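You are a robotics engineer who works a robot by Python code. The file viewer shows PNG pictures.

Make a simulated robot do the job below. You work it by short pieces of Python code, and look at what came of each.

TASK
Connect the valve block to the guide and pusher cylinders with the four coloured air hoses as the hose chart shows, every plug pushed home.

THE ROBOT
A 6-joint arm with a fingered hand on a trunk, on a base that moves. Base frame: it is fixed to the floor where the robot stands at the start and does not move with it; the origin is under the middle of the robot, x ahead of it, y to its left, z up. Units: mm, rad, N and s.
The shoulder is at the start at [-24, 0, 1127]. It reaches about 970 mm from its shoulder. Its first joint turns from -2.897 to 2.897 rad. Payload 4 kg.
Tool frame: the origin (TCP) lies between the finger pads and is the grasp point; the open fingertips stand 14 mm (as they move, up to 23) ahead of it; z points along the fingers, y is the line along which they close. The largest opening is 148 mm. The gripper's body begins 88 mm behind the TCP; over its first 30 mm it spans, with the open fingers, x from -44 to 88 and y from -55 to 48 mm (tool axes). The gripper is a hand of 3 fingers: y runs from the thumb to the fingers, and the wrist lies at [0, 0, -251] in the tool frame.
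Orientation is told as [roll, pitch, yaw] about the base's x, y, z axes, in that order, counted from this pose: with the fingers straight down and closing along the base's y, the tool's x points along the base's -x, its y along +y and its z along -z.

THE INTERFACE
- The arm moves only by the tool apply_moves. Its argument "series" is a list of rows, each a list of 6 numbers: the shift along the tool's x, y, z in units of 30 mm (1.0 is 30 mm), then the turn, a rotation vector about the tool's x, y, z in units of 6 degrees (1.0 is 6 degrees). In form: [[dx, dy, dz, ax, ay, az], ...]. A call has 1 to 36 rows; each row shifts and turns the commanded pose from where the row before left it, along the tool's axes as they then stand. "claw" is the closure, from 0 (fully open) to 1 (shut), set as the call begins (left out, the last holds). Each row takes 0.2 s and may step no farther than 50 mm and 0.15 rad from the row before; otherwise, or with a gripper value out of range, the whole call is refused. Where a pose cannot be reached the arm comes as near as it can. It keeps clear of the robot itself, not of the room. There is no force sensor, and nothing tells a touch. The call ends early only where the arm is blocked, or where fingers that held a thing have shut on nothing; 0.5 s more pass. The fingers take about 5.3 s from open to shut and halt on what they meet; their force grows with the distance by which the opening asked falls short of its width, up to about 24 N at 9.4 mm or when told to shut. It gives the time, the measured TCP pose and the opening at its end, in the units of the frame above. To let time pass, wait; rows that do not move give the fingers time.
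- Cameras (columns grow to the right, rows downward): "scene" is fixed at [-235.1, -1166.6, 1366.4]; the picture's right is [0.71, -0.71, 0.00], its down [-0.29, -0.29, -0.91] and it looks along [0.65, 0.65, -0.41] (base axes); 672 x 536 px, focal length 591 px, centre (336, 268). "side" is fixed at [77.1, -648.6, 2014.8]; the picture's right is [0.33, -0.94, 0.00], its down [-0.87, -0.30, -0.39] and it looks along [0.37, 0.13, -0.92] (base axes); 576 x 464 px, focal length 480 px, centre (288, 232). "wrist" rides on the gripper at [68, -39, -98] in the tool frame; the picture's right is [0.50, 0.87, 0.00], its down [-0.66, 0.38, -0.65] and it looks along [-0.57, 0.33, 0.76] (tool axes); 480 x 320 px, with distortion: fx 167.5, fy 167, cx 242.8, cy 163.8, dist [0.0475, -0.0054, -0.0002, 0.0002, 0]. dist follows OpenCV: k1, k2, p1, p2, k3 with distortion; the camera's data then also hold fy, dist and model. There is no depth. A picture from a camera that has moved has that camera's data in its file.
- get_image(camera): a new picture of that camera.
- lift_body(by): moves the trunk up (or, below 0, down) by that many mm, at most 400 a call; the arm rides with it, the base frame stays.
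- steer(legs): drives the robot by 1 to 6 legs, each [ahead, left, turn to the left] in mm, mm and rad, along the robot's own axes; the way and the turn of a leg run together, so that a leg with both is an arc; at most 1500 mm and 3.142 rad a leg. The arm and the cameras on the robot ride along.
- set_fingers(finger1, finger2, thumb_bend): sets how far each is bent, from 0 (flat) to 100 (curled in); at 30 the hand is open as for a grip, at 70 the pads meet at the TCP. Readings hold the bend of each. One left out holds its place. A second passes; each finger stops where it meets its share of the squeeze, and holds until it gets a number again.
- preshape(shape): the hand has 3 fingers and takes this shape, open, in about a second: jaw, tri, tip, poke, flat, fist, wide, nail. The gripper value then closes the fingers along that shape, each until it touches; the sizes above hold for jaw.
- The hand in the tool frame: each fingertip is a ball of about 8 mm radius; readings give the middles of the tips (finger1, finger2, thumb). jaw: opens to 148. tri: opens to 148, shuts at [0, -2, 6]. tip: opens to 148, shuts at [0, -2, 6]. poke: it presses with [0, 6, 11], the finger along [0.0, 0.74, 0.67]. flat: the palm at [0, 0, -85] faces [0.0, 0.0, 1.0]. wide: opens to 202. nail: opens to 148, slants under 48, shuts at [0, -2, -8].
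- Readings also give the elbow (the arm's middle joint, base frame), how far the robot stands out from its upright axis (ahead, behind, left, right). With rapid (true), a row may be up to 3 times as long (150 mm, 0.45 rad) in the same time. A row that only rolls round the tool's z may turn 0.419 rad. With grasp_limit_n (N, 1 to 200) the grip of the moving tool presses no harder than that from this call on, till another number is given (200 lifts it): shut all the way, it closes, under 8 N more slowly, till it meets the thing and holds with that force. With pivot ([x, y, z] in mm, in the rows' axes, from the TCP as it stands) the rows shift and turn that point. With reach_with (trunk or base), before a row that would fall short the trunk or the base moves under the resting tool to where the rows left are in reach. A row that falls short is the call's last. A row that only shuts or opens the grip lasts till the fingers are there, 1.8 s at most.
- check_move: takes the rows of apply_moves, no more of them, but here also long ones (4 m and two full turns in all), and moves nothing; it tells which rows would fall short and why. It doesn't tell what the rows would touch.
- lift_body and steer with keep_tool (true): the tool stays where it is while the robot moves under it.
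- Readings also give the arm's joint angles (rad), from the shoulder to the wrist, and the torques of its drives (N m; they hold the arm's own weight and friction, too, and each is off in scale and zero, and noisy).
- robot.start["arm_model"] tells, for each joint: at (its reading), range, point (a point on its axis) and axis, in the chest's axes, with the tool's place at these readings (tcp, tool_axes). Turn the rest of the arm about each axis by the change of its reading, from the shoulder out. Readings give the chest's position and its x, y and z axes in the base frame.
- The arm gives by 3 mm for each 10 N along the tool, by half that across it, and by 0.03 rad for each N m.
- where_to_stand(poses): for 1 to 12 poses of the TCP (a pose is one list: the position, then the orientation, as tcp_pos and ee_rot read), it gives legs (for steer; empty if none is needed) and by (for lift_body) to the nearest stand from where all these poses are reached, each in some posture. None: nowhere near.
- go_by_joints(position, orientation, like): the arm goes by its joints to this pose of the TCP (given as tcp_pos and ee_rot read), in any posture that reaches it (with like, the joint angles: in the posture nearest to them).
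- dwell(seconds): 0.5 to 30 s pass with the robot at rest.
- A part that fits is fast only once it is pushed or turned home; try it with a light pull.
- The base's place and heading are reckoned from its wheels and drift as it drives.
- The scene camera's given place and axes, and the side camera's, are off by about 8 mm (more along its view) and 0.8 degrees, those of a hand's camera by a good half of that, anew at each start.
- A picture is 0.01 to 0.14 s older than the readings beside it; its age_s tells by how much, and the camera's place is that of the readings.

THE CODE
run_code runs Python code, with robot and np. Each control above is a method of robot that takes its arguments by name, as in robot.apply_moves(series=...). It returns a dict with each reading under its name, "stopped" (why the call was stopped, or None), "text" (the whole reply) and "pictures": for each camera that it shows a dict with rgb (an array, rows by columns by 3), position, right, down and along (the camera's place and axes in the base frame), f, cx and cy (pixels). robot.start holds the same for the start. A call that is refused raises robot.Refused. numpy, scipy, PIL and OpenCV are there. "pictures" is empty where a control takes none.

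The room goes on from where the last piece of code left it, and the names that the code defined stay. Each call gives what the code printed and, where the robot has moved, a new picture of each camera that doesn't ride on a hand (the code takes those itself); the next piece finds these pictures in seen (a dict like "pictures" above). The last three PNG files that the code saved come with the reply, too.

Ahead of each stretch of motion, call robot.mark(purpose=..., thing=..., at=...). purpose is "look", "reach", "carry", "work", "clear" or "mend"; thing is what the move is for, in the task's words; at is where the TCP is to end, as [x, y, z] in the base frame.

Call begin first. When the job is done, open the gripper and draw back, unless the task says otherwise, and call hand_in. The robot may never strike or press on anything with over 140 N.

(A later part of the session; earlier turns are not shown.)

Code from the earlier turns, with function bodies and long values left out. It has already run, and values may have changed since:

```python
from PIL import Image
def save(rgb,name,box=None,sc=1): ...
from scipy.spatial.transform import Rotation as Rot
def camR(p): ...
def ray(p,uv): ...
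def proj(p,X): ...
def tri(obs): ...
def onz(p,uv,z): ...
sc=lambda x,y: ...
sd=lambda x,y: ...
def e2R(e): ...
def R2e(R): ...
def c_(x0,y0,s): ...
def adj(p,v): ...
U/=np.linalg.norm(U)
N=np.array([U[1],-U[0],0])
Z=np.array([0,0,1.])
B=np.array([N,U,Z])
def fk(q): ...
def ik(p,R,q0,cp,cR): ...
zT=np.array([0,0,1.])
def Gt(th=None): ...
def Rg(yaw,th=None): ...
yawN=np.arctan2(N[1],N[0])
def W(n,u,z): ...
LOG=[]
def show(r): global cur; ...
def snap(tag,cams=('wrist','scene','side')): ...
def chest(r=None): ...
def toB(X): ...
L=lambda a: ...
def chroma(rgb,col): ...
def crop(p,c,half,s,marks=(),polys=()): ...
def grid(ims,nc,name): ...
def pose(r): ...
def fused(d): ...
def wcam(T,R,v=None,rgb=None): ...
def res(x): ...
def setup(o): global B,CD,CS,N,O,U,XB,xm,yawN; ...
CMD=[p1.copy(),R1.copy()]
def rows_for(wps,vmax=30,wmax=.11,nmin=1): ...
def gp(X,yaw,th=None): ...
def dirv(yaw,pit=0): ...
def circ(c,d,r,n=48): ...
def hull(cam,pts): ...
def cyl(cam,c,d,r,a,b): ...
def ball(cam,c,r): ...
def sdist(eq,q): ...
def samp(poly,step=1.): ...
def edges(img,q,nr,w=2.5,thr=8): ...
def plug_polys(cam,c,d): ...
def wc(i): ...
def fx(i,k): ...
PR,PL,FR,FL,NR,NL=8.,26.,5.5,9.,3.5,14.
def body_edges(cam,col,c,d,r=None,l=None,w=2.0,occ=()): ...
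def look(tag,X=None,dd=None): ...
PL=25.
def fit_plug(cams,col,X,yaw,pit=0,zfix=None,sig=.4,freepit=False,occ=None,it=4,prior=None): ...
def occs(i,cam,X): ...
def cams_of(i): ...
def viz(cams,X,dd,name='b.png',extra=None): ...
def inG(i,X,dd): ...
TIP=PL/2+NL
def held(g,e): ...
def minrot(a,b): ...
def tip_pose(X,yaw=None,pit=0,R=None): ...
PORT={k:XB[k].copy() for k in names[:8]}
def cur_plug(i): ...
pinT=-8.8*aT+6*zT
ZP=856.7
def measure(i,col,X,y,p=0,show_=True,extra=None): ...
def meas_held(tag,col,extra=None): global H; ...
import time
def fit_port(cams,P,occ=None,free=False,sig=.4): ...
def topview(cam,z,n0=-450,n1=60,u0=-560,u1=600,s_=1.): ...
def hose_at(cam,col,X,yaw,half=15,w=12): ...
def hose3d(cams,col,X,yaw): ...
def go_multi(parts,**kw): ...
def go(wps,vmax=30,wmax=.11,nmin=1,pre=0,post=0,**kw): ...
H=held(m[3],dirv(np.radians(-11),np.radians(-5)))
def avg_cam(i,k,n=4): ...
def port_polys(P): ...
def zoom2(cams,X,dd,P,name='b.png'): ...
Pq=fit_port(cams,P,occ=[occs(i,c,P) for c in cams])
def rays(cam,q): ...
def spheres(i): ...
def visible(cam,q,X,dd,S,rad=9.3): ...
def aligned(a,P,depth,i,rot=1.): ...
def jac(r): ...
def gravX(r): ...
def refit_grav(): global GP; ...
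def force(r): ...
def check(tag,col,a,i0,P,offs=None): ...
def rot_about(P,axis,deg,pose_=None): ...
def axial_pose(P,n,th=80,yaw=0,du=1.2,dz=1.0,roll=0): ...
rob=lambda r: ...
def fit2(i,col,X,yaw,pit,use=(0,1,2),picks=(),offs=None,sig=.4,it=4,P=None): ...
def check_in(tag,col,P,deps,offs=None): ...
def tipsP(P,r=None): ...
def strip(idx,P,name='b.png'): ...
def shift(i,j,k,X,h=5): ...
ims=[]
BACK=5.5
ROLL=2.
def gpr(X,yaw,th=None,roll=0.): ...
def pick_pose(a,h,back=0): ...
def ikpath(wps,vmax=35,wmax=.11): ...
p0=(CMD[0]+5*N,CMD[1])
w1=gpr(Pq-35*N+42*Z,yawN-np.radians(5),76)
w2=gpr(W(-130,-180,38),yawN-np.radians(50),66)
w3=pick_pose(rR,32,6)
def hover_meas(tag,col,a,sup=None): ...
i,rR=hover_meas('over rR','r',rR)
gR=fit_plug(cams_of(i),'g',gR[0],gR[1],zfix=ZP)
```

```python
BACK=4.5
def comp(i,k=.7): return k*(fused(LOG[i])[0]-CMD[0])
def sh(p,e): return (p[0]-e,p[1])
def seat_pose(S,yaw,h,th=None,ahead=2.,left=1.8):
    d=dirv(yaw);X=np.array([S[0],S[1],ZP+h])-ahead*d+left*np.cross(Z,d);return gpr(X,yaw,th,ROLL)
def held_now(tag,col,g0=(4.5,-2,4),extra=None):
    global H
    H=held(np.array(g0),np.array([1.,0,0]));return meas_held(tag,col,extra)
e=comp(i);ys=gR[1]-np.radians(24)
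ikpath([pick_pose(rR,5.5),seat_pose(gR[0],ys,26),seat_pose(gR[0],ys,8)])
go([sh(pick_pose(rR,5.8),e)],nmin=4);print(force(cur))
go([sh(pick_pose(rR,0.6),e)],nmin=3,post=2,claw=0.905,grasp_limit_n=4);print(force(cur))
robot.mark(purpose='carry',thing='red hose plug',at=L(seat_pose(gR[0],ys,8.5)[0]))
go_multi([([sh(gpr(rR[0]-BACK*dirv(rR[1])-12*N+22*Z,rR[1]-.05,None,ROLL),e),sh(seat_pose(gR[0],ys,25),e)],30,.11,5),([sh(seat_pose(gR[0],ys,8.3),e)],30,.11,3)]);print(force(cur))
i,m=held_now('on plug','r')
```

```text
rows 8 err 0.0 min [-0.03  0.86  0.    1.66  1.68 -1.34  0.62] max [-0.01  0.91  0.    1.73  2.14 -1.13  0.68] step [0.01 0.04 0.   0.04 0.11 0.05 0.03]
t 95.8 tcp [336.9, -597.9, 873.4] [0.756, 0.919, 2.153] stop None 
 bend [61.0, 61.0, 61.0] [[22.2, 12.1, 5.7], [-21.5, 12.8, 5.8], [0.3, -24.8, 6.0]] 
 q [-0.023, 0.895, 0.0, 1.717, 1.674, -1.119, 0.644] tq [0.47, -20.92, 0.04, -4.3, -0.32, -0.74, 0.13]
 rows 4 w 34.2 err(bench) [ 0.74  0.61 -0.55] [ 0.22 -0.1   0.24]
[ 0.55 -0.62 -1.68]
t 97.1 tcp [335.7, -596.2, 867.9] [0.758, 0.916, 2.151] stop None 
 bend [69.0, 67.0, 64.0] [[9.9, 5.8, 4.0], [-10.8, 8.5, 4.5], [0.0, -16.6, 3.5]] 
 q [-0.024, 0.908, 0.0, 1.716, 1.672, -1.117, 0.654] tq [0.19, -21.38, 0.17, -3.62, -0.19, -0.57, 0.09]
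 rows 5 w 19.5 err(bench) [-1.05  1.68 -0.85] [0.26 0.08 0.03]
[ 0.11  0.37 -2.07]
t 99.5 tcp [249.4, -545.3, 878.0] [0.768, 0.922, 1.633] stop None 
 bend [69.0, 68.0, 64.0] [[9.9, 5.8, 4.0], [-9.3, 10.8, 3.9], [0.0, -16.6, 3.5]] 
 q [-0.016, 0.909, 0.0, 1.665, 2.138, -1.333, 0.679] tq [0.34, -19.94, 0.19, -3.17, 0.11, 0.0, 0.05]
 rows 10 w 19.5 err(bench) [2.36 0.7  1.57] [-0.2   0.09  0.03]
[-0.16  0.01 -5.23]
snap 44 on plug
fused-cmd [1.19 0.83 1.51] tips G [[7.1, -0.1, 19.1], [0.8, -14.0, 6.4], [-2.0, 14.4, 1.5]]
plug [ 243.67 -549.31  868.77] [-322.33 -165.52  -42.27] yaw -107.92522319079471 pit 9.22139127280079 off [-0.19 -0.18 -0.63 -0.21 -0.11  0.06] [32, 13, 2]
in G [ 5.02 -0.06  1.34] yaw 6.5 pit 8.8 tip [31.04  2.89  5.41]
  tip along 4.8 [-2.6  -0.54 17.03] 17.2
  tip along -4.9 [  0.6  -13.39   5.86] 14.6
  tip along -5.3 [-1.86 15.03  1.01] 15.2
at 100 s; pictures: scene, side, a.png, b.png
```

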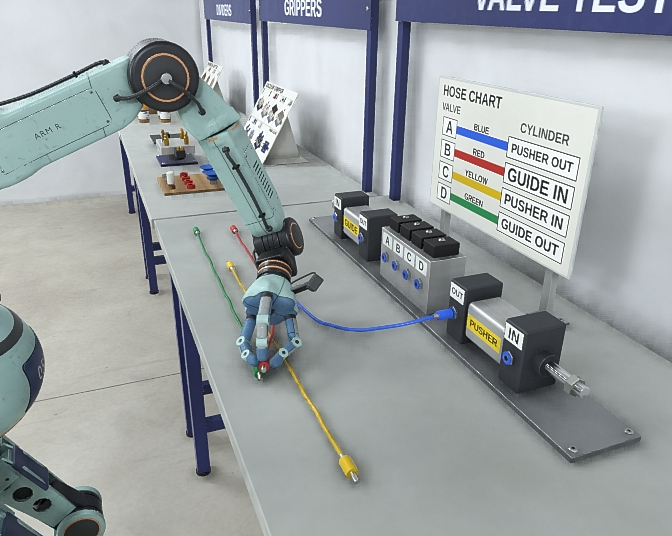

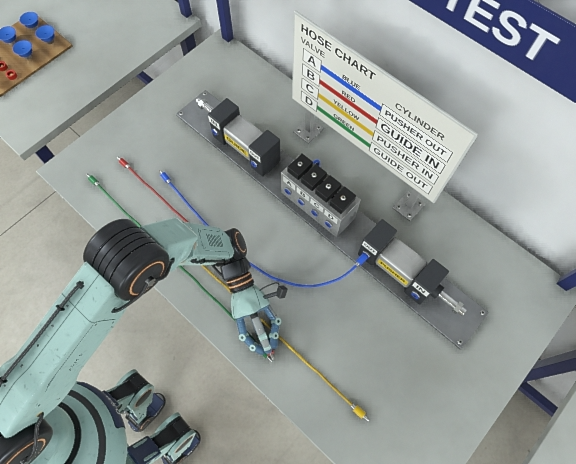

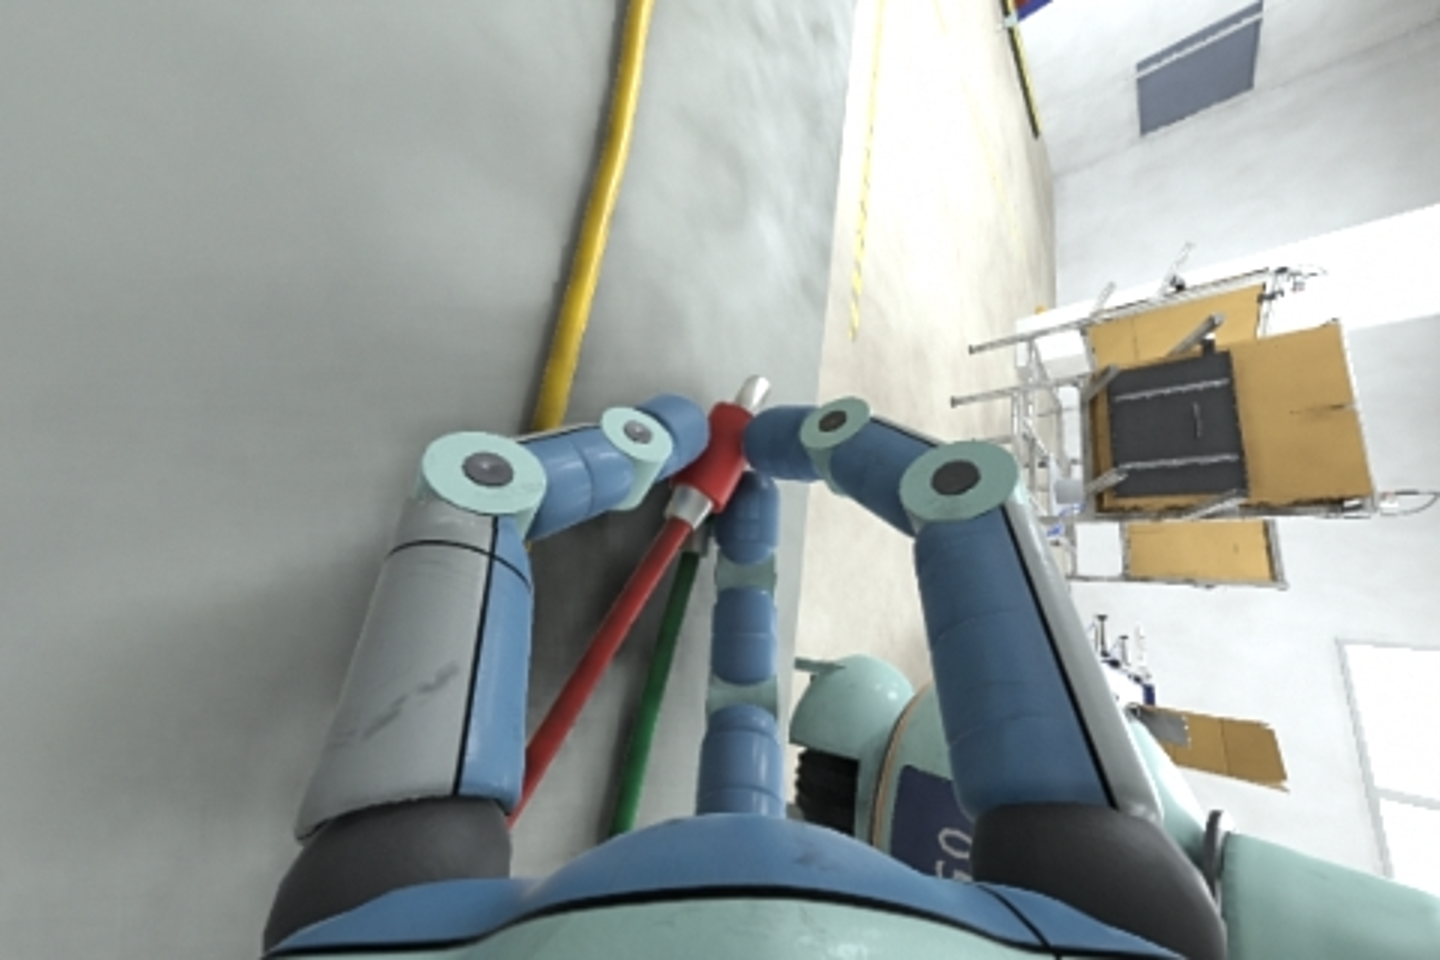

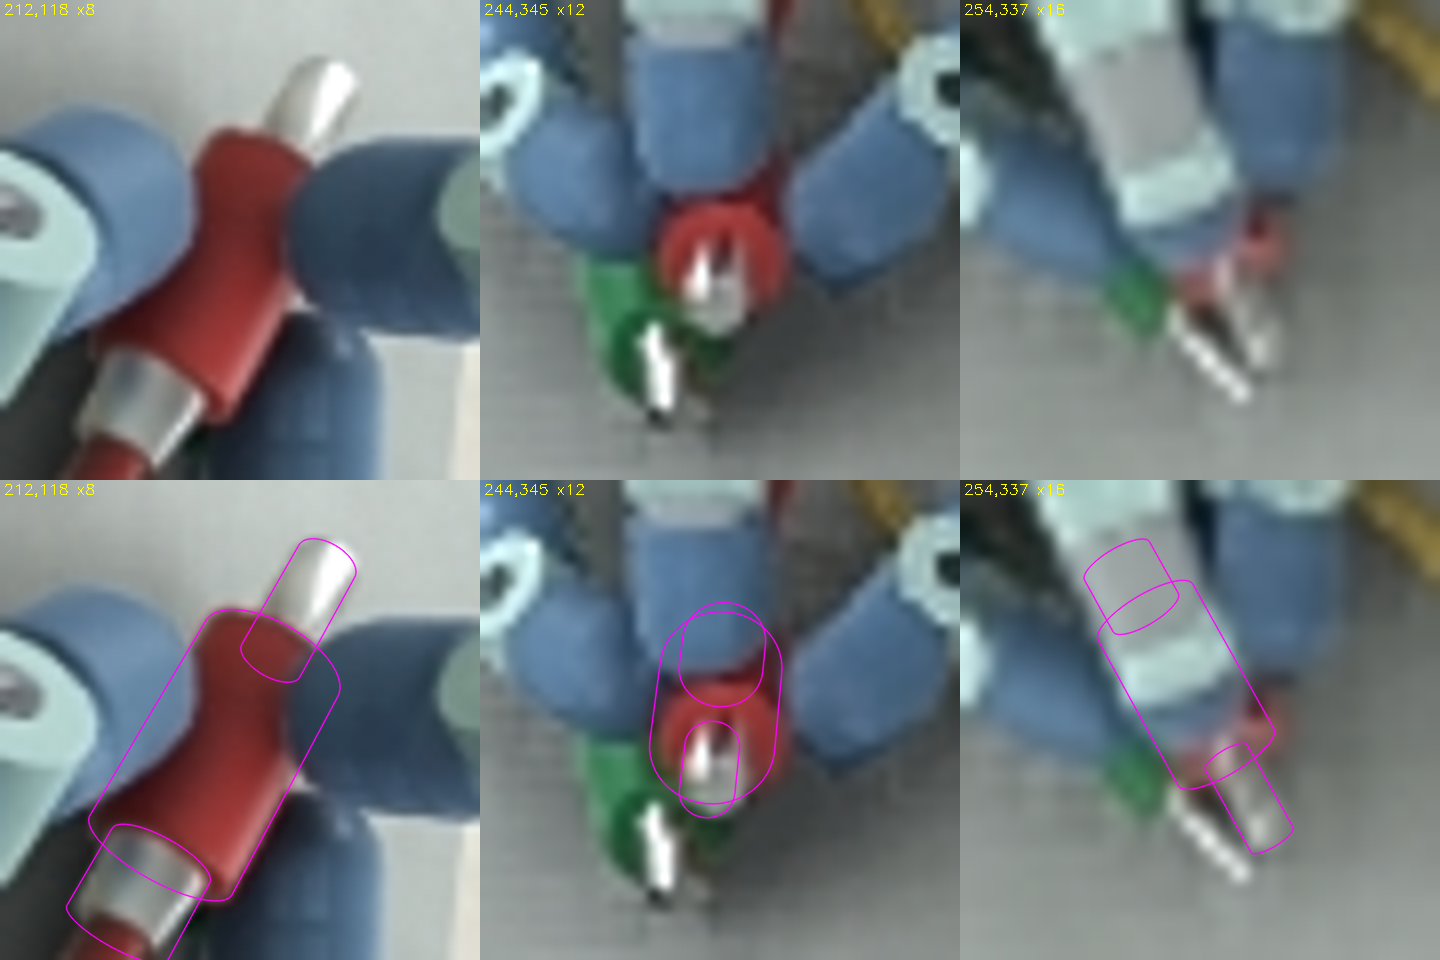

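```python
ims=[]
for j in (43,44):
    c=cams_of(j)
    for cam,h,s_ in ((c[1],16,22),(c[2],12,29)): ims.append(crop(cam,proj(cam,gR[0]+8*dirv(gR[1])+4*Z),h,s_,(),plug_polys(cam,gR[0],dirv(gR[1]))))
grid(ims,2,'b.png')
c=wc(44);Image.fromarray(crop(c,proj(c,gR[0]-15*dirv(gR[1])),40,12,(),plug_polys(c,gR[0],dirv(gR[1])))).save('a.png')
T,R=fused(LOG[44]);print(toB(T+R@pinT),[toB(T+R@np.array(t)).round(1) for t in cur['fingertips']],toB(gR[0]))
```

```text
[-320.18 -160.99  -43.63] [array([-323.7, -167.1,  -24.5]), array([-333.5, -155.9,  -37.7]), array([-306.3, -165. ,  -41.6])] [-324.3  -162.06  -54.34]
at 100 s; pictures: b.png, a.png
```

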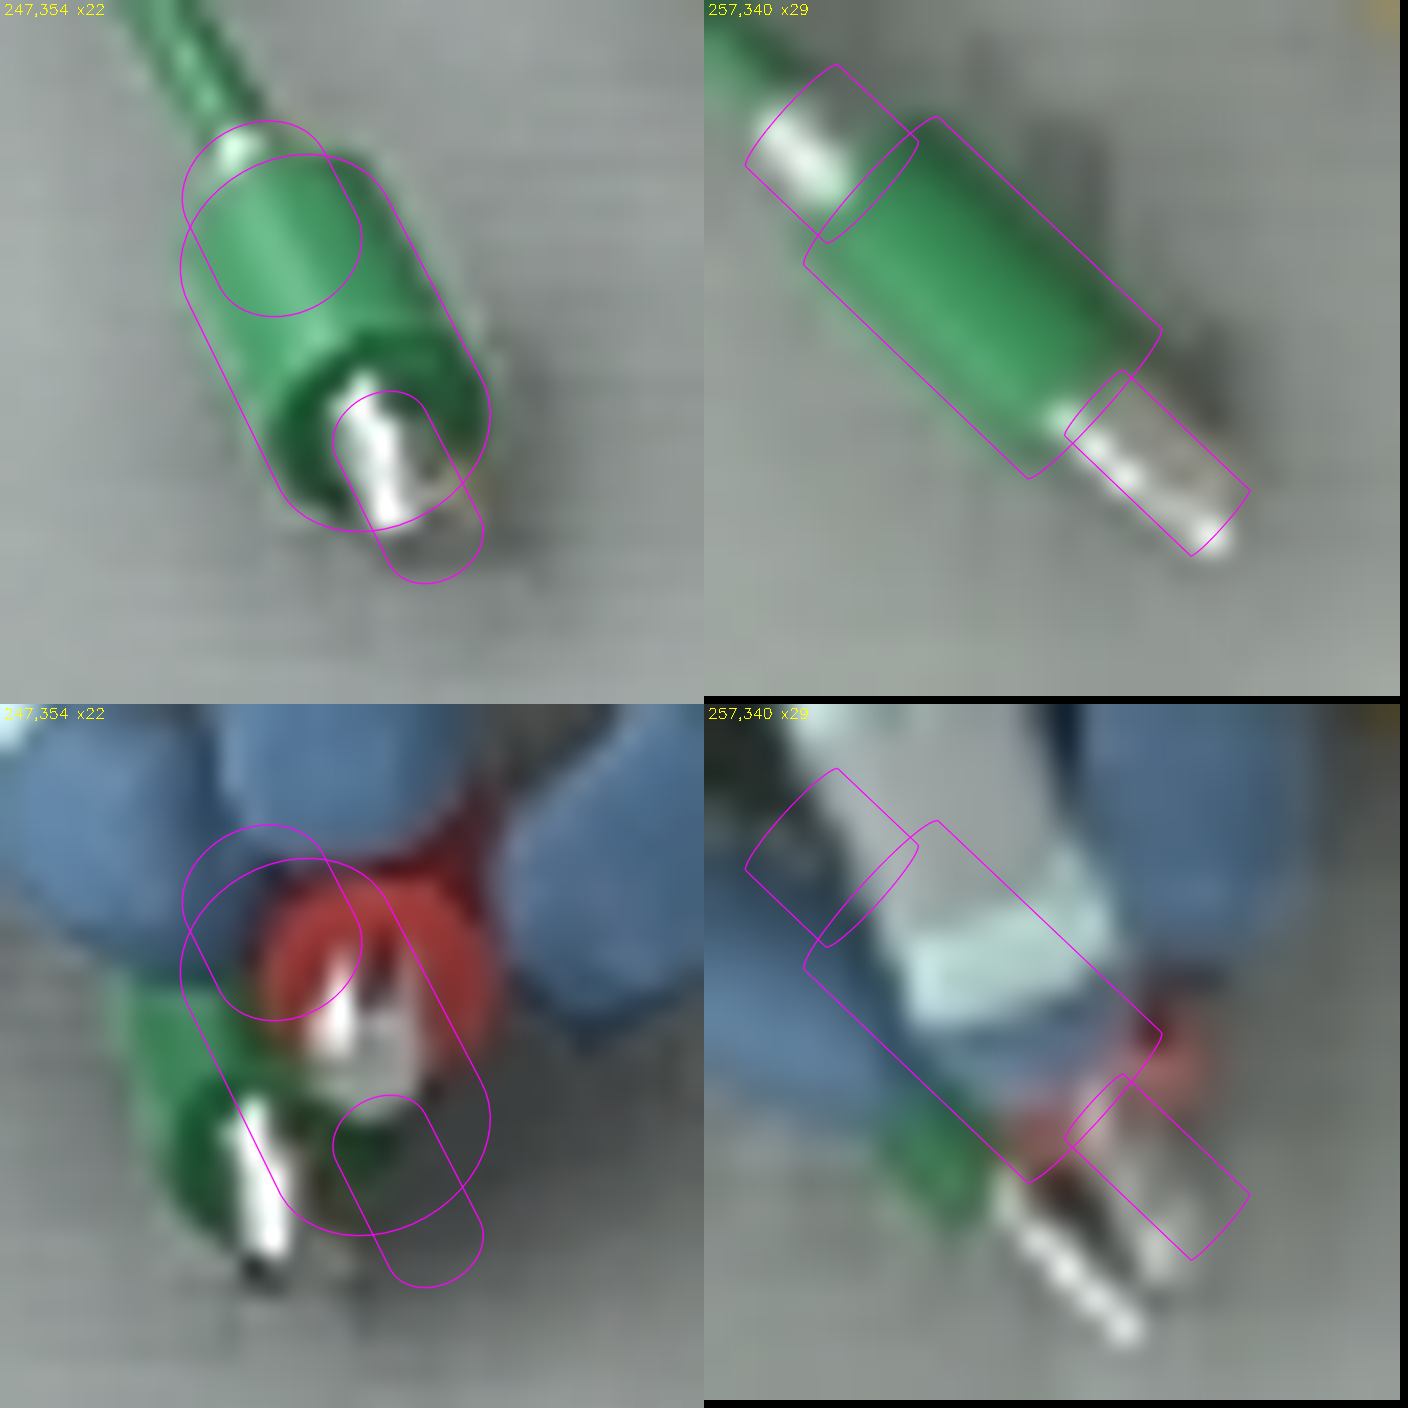

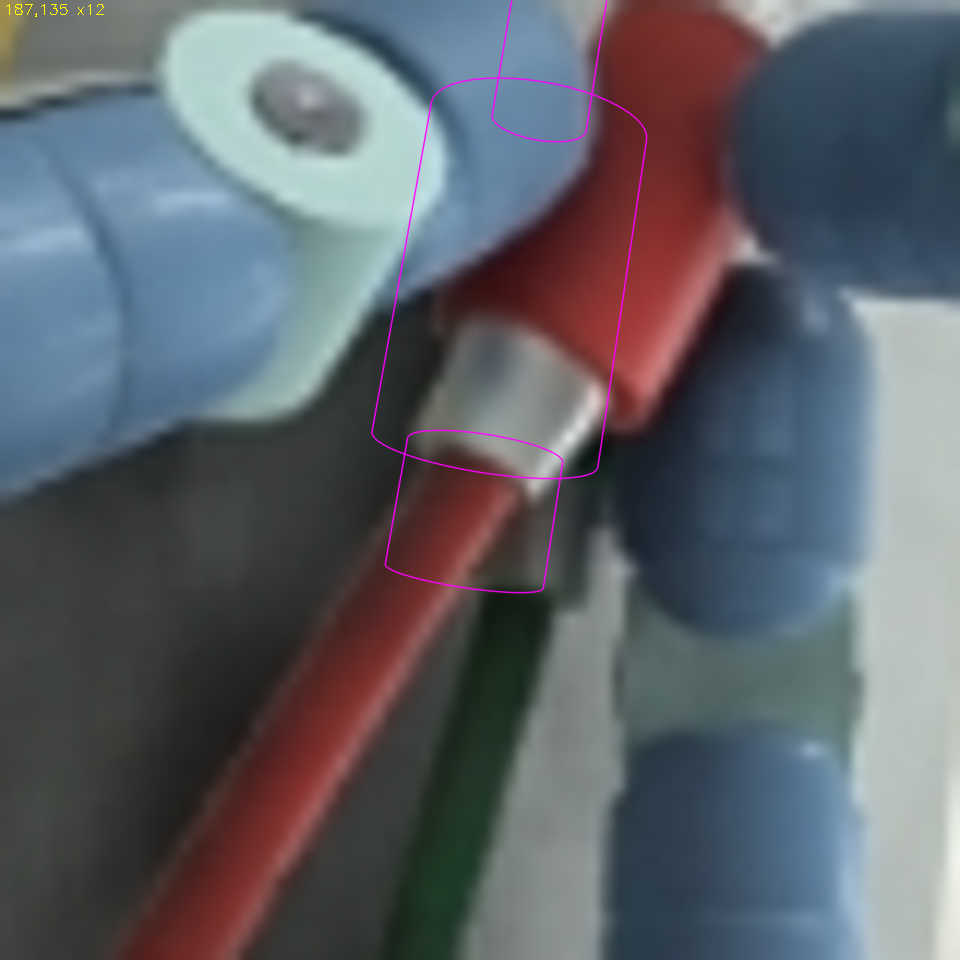

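```python
gR=(np.r_[W(-330.5,-162.5,0)[:2],ZP],yawN-np.radians(99.5),0)
ys=yawN-np.radians(133)
p1=(CMD[0]+11*Z-1*N,CMD[1]);p2=seat_pose(gR[0],ys,20.5,ahead=1,left=.5);p3=seat_pose(gR[0],ys,8.3,ahead=1,left=.5)
qs=ikpath([p1,p2,p3])
robot.mark(purpose='mend',thing='red hose plug',at=L(p3[0]))
go_multi([([p1,p2],12,.11,5),([p3],30,.11,3)]);print(force(cur))
i,m=held_now('on plug','r')
def supview(S,j=None):
    j=len(LOG)-1 if j is None else j;c=cams_of(j);ims=[crop(cam,proj(cam,S[0]+4*Z),h,s_,(),plug_polys(cam,S[0],dirv(S[1]))) for cam,h,s_ in ((c[0],40,6),(c[1],20,12),(c[2],15,16))];grid(ims,3,'c.png')
    T,R=fused(LOG[j]);print('pinch',toB(T+R@pinT),'sup',toB(S[0]))
supview(gR)
```

```text
rows 5 err 0.0 min [-0.01  0.89  0.    1.42  2.15 -1.52  0.63] max [ 0.06  1.    0.    1.67  2.38 -1.34  0.67] step [0.03 0.03 0.   0.09 0.08 0.07 0.02]
t 102.0 tcp [242.0, -541.3, 876.5] [0.763, 0.919, 1.298] stop None 
 bend [67.0, 68.0, 65.0] [[11.7, 6.7, 5.5], [-9.9, 9.3, 3.2], [0.0, -16.6, 3.5]] 
 q [0.054, 1.0, 0.0, 1.422, 2.379, -1.52, 0.639] tq [0.51, -20.98, 0.42, -4.33, -0.02, 0.45, 0.07]
 rows 8 w 18.5 err(bench) [1.6  1.87 0.97] [ 0.03  0.01 -0.1 ]
[ 1.01 -0.47 -6.65]
snap 45 on plug
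fused-cmd [1.09 1.77 0.78] tips G [[9.3, 0.0, 20.2], [-0.4, -13.0, 5.6], [-2.0, 14.4, 1.5]]
plug [ 236.88 -544.87  872.94] [-330.33 -164.2   -38.1 ] yaw -129.12322525829703 pit -2.5095797796102026 off [-0.31 -0.19 -0.37 -0.43 -0.64  0.04] [35, 12, 2]
in G [4.17 1.46 7.11] yaw 3.9 pit -2.7 tip [30.58  3.26  5.89]
  tip along 4.4 [ 0.74 -1.71 13.34] 13.5
  tip along -5.4 [  0.88 -14.09  -1.75] 14.2
  tip along -5.0 [-1.18 13.26 -5.8 ] 14.5
pinch [-328.36 -160.34  -45.26] sup [-330.5  -162.5   -54.34]
at 102 s; pictures: scene, side, a.png, b.png, c.png
```

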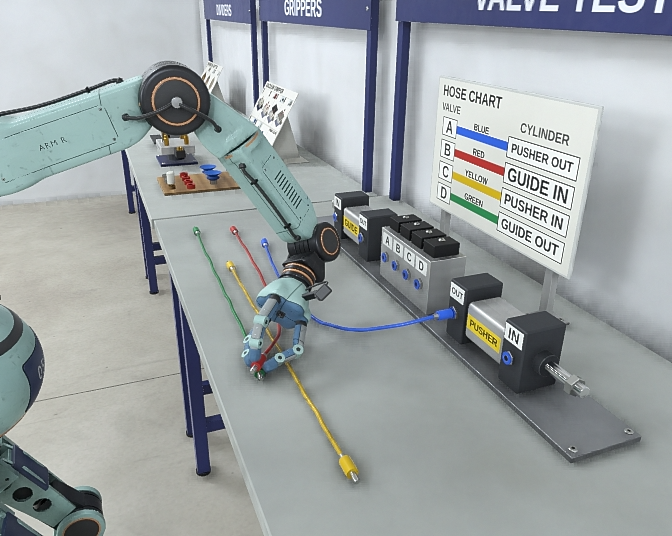

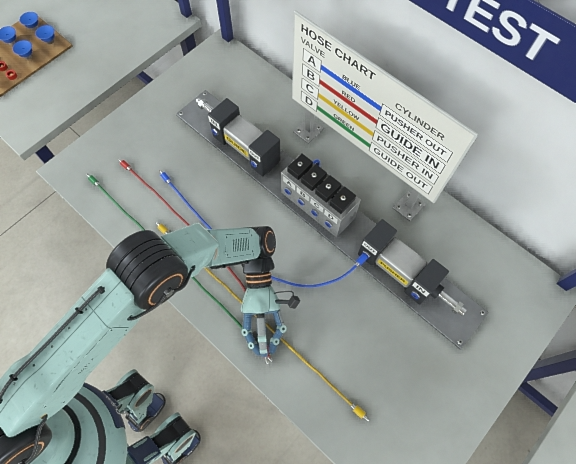

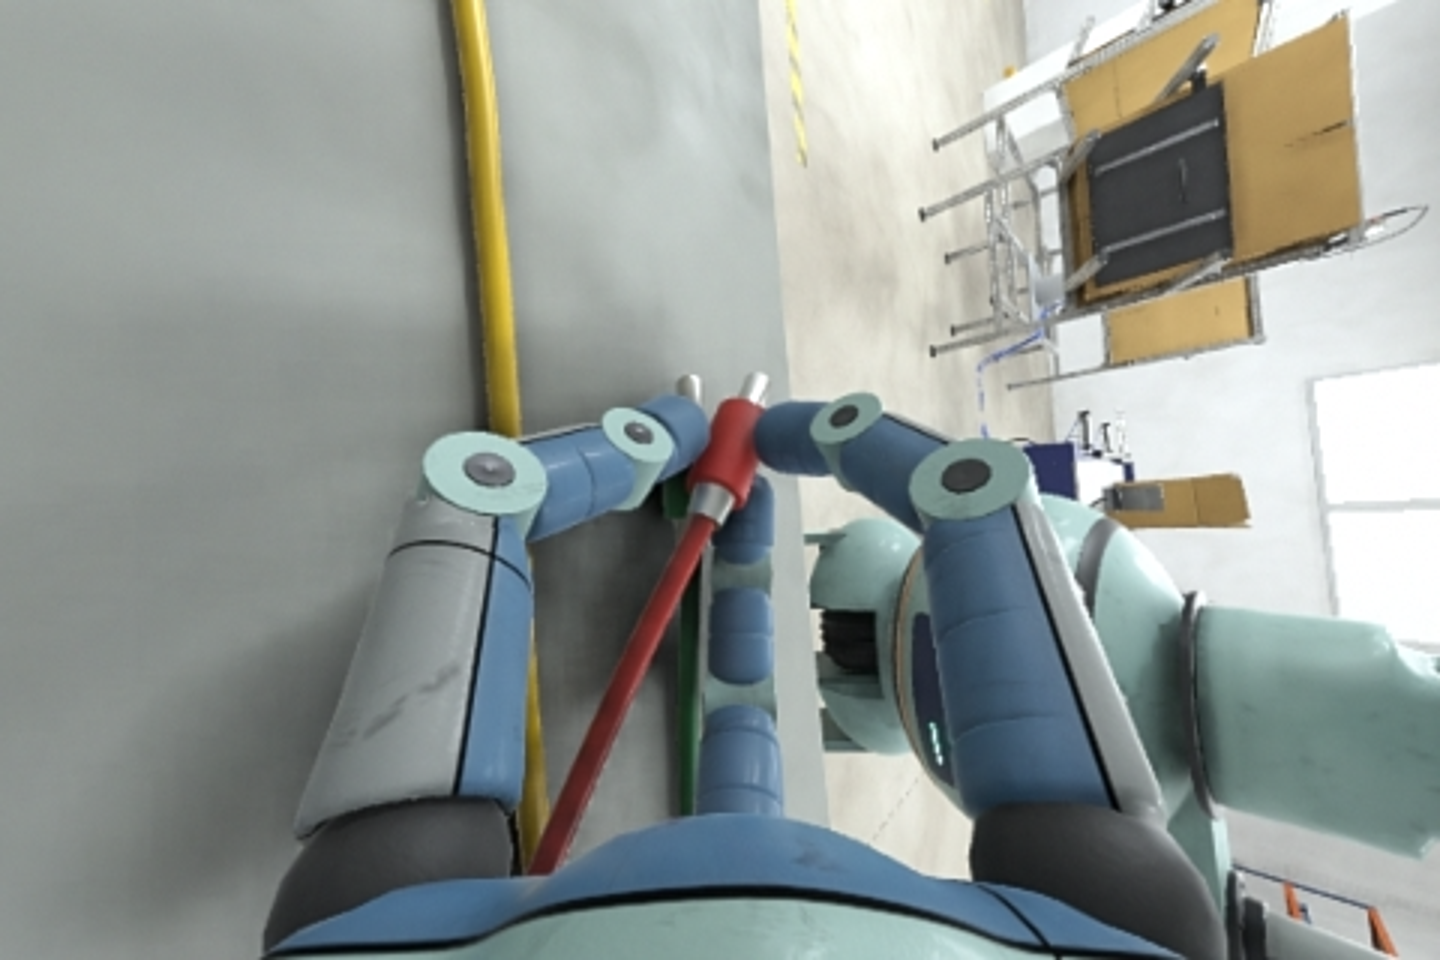

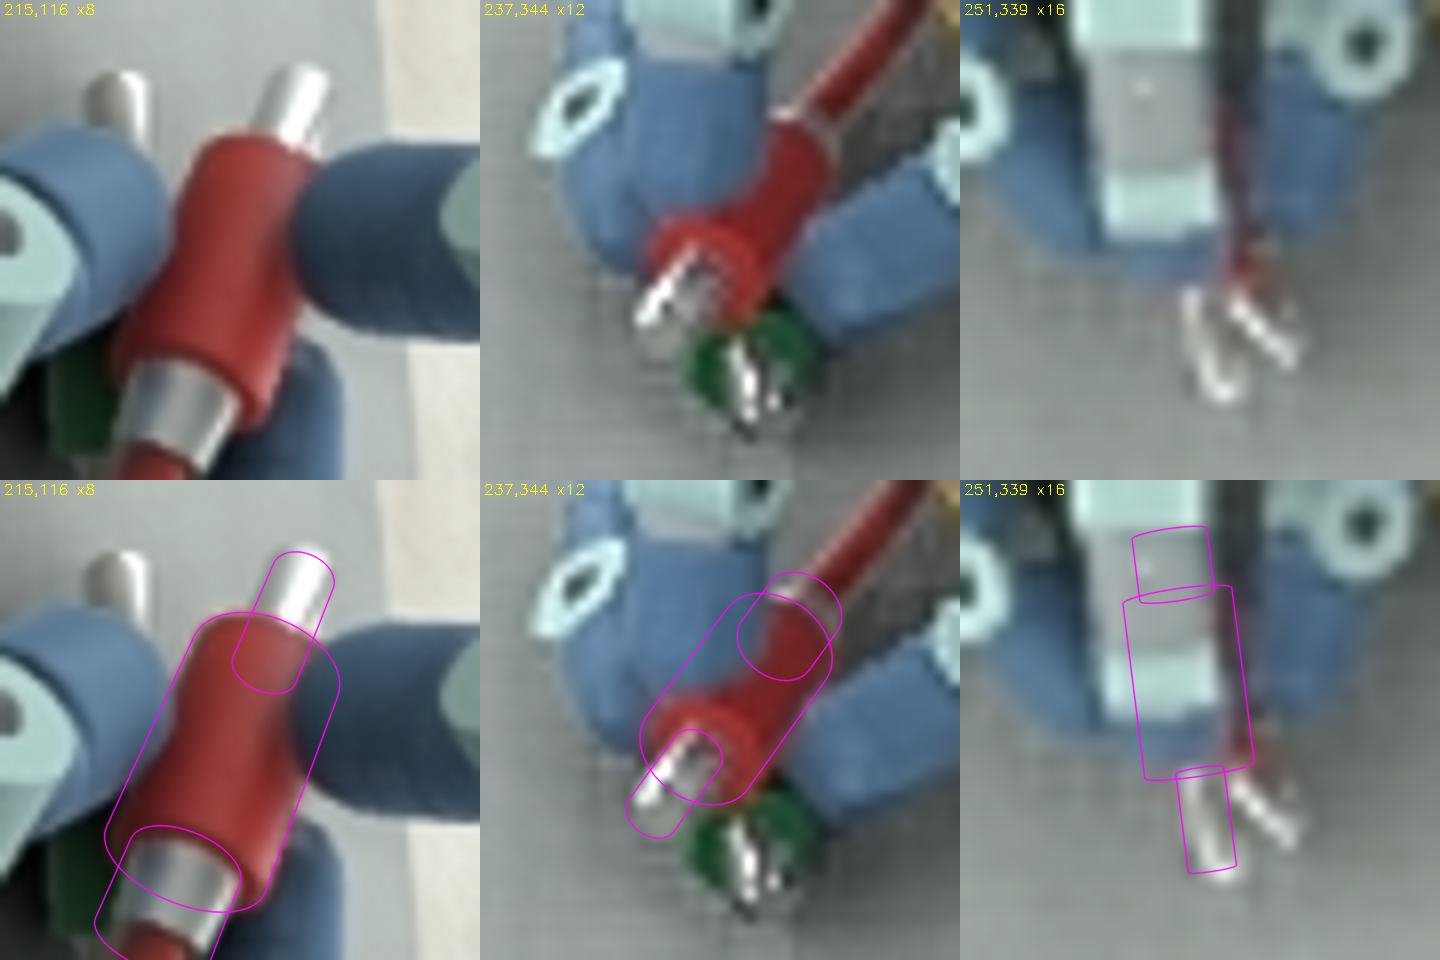

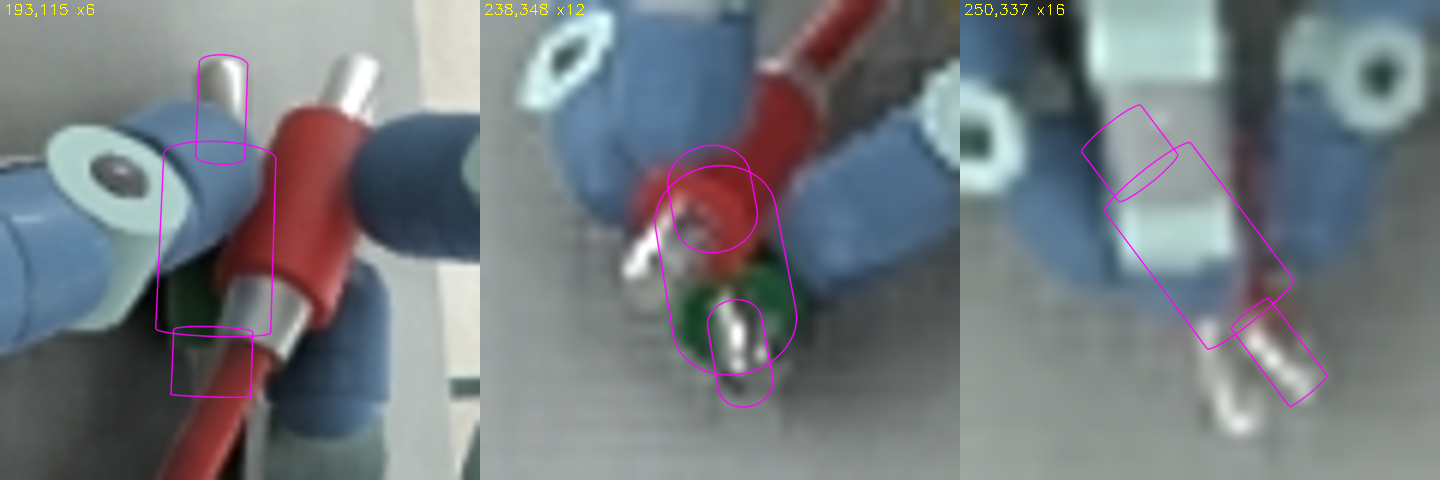

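```python
P=PORT['B']
w0=(CMD[0]+25*Z+4*N,CMD[1]);w1=gpr(W(-255,-150,-8),yawN-np.radians(92),66);w2=gpr(W(-140,-60,0),yawN-np.radians(38),66);w3=tip_pose(P-32*N-4*U);w4=tip_pose(P-9*N)
ikpath([w0,w1,w2,w3,w4])
robot.mark(purpose='carry',thing='red hose plug to valve B',at=L(w4[0]))
go([w0,w1,w2,w3,w4],vmax=35,wmax=.112,pre=2,claw=1,grasp_limit_n=10)
time.sleep(1)
i,m=meas_held('pre B','r',extra=port_polys(P))
```

```text
rows 28 err 0.0 min [-0.12  0.72  0.    1.43  0.08 -1.54  0.57] max [ 0.06  0.97  0.    2.03  2.38 -0.79  1.02] step [0.02 0.02 0.   0.05 0.14 0.05 0.04]
t 108.3 tcp [576.9, -489.1, 911.5] [0.858, 0.917, -2.659] stop None 
 bend [70.0, 67.0, 65.0] [[8.5, 5.2, 2.8], [-11.5, 7.9, 5.3], [-0.1, -15.9, 5.1]] 
 q [-0.002, 0.799, 0.0, 1.84, 0.105, -0.792, 1.004] tq [0.27, -22.29, 0.29, -4.78, -0.08, -1.27, 0.09]
 rows 29 w 17.2 err(bench) [ 0.27  1.88 -2.03] [-0.18  0.1  -0.2 ]
snap 46 pre B
fused-cmd [ 0.84  1.75 -1.72] tips G [[5.3, -0.3, 18.3], [0.6, -12.6, 2.8], [-0.5, 13.7, 1.1]]
plug [ 583.59 -492.69  904.69] [-34.01  23.22  -6.35] yaw -0.7141803897236753 pit -2.3955346877392887 off [ 0.01 -0.01 -0.02  0.02  0.    0.  ] [26, 6, 0]
in G [5.16 0.05 3.11] yaw 3.4 pit -4.9 tip [31.52  1.6   0.85]
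  tip along -1.1 [ 1.31 -0.23 15.06] 15.1
  tip along -5.3 [  0.66 -12.33  -0.75] 12.4
  tip along -4.6 [-1.03 13.94 -2.43] 14.2
at 108 s; pictures: scene, side, a.png, b.png
```

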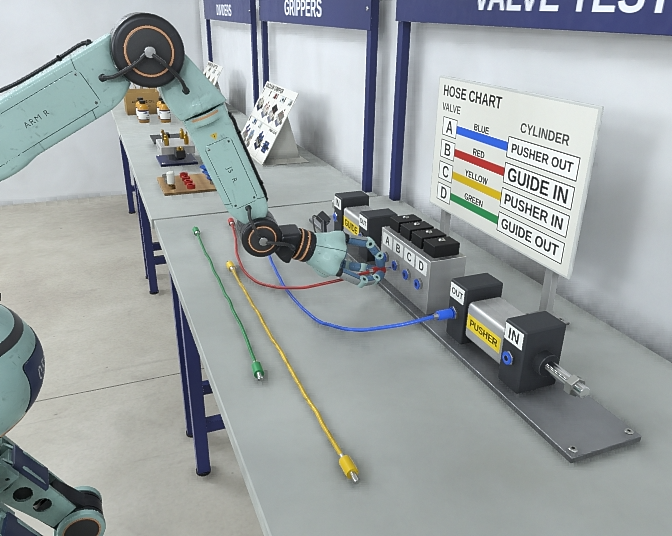

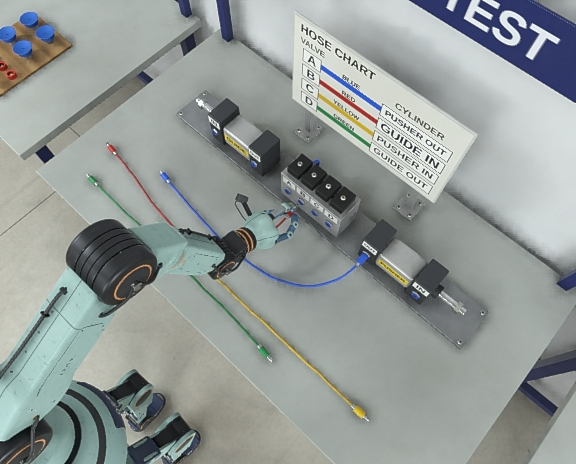

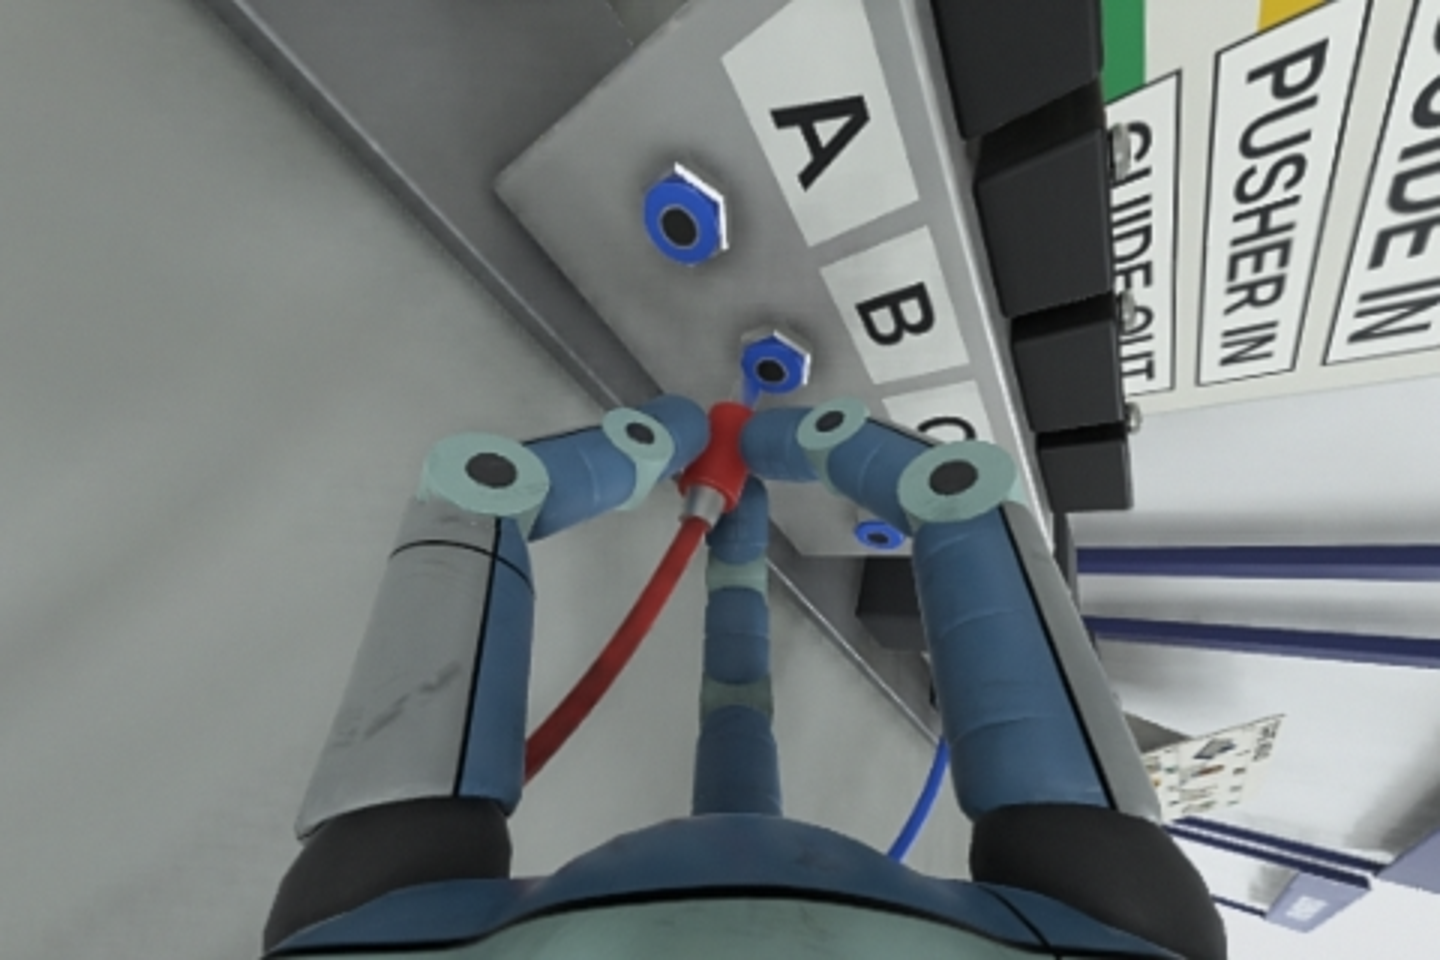

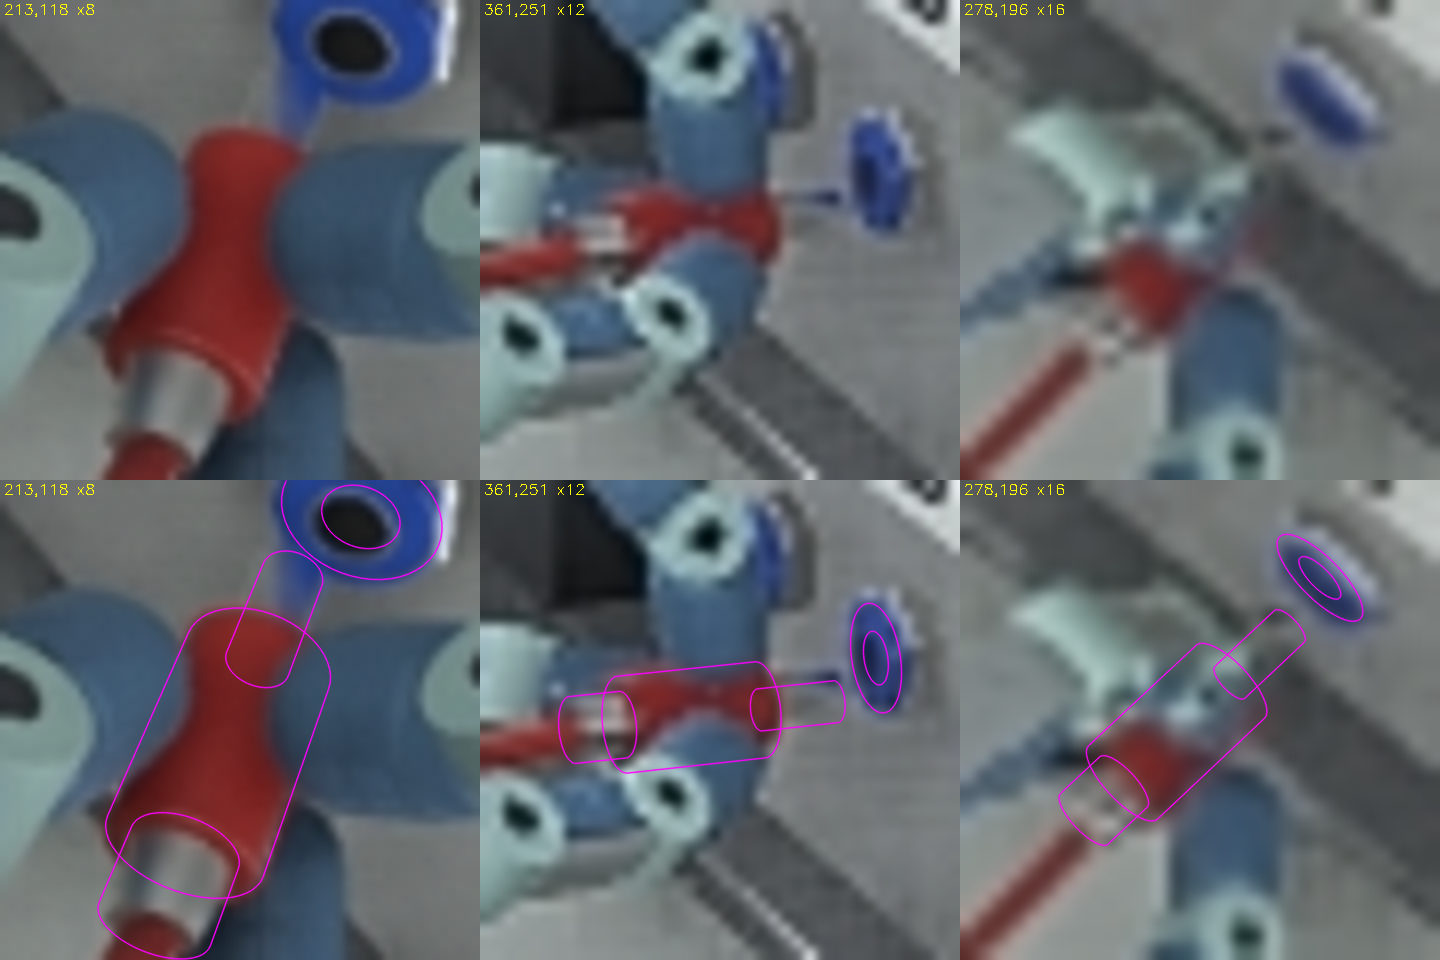

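```python
def port_meas(i,P,X,dd):
    cams=cams_of(i);occ=[occs(i,c,P)+[cyl(c,X,dd,NR+1,PL/2,TIP+1)[1],cyl(c,X,dd,PR+.5,-PL/2,PL/2)[1]] for c in cams]
    return fit_port(cams,P,occ=occ)
Pq=port_meas(i,P,m[0],dirv(m[1],m[2]));print(B@(Pq-P))
for k in 'ACD':
    cams=cams_of(i)
    try: x=fit_port(cams,PORT[k],occ=[occs(i,c,PORT[k]) for c in cams]);print(k,B@(x-PORT[k]))
    except Exception as ex: print(k,ex)
a=fit2(i,'r',m[0],m[1],m[2]);inG(i,a[0],dirv(a[1],a[2]))
viz(cams_of(i),a[0],dirv(a[1],a[2]),extra=port_polys(Pq))
def enh(cam,X,h,s_,polys=(),gain=2.2):
    c=dict(cam);q=proj(cam,X).astype(int);sub=cam['rgb'][max(q[1]-h,0):q[1]+h,max(q[0]-h,0):q[0]+h].astype(float);c['rgb']=np.clip((cam['rgb']-np.median(sub))*gain+128,0,255).astype(np.uint8);return crop(c,proj(cam,X),h,s_,(),polys)
def noseview(i,a,P,name='a.png'):
    dd=dirv(a[1],a[2]);ims=[]
    for ov in (0,1):
        for cam,h,s_ in zip(cams_of(i),(20,12,10),(12,20,24)): ims.append(enh(cam,a[0]+22*dd,h,s_,(plug_polys(cam,a[0],dd)+port_polys(P)(cam)) if ov else ()))
    grid(ims,3,name)
noseview(i,a,Pq)
```

```text
port [ 612.95 -505.16  910.46] [-2.11 23.63 -0.58] [9.2 4.5 2.3] off [ 0.2  -0.09 -0.3   0.07 -0.35 -0.32] [(74, 41), (27, 8), (21, 2)]
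[-1.7   0.64  0.08]
port [ 631.1  -463.18  910.35] [-2.4  69.37 -0.69] [9.2  4.59 2.3 ] off [-0.01 -0.05 -0.49  0.07 -0.48 -0.17] [(120, 57), (17, 7), (26, 3)]
A [-1.84 -0.54  0.1 ]
port [ 593.89 -548.44  911.06] [ -2.12 -23.66   0.02] [9.2 4.5 2.3] off [ 0.   -0.    0.09  0.01 -0.12  0.  ] [(0, 0), (36, 9), (26, 5)]
C [-1.59 -1.02  0.72]
port [ 575.22 -590.58  911.04] [ -2.24 -69.76  -0.  ] [9.2 4.5 2.3] off [-0.   -0.    0.05  0.03 -0.08 -0.03] [(0, 0), (37, 9), (27, 1)]
D [-1.75 -1.1   0.65]
fit2 c [-34.42  23.24  -5.8 ] tip [-8.02 24.88 -4.29] yaw 3.6 pit 3.3 sd [0.71 0.79] off [ 0.33 -0.18 -0.05  0.27 -0.05 -0.04] [38, 25, 9, 1] cost 8
in G [4.78 0.04 3.68] yaw 7.6 pit 0.8 tip [31.04  3.55  4.05]
at 108 s; pictures: b.png, a.png
```

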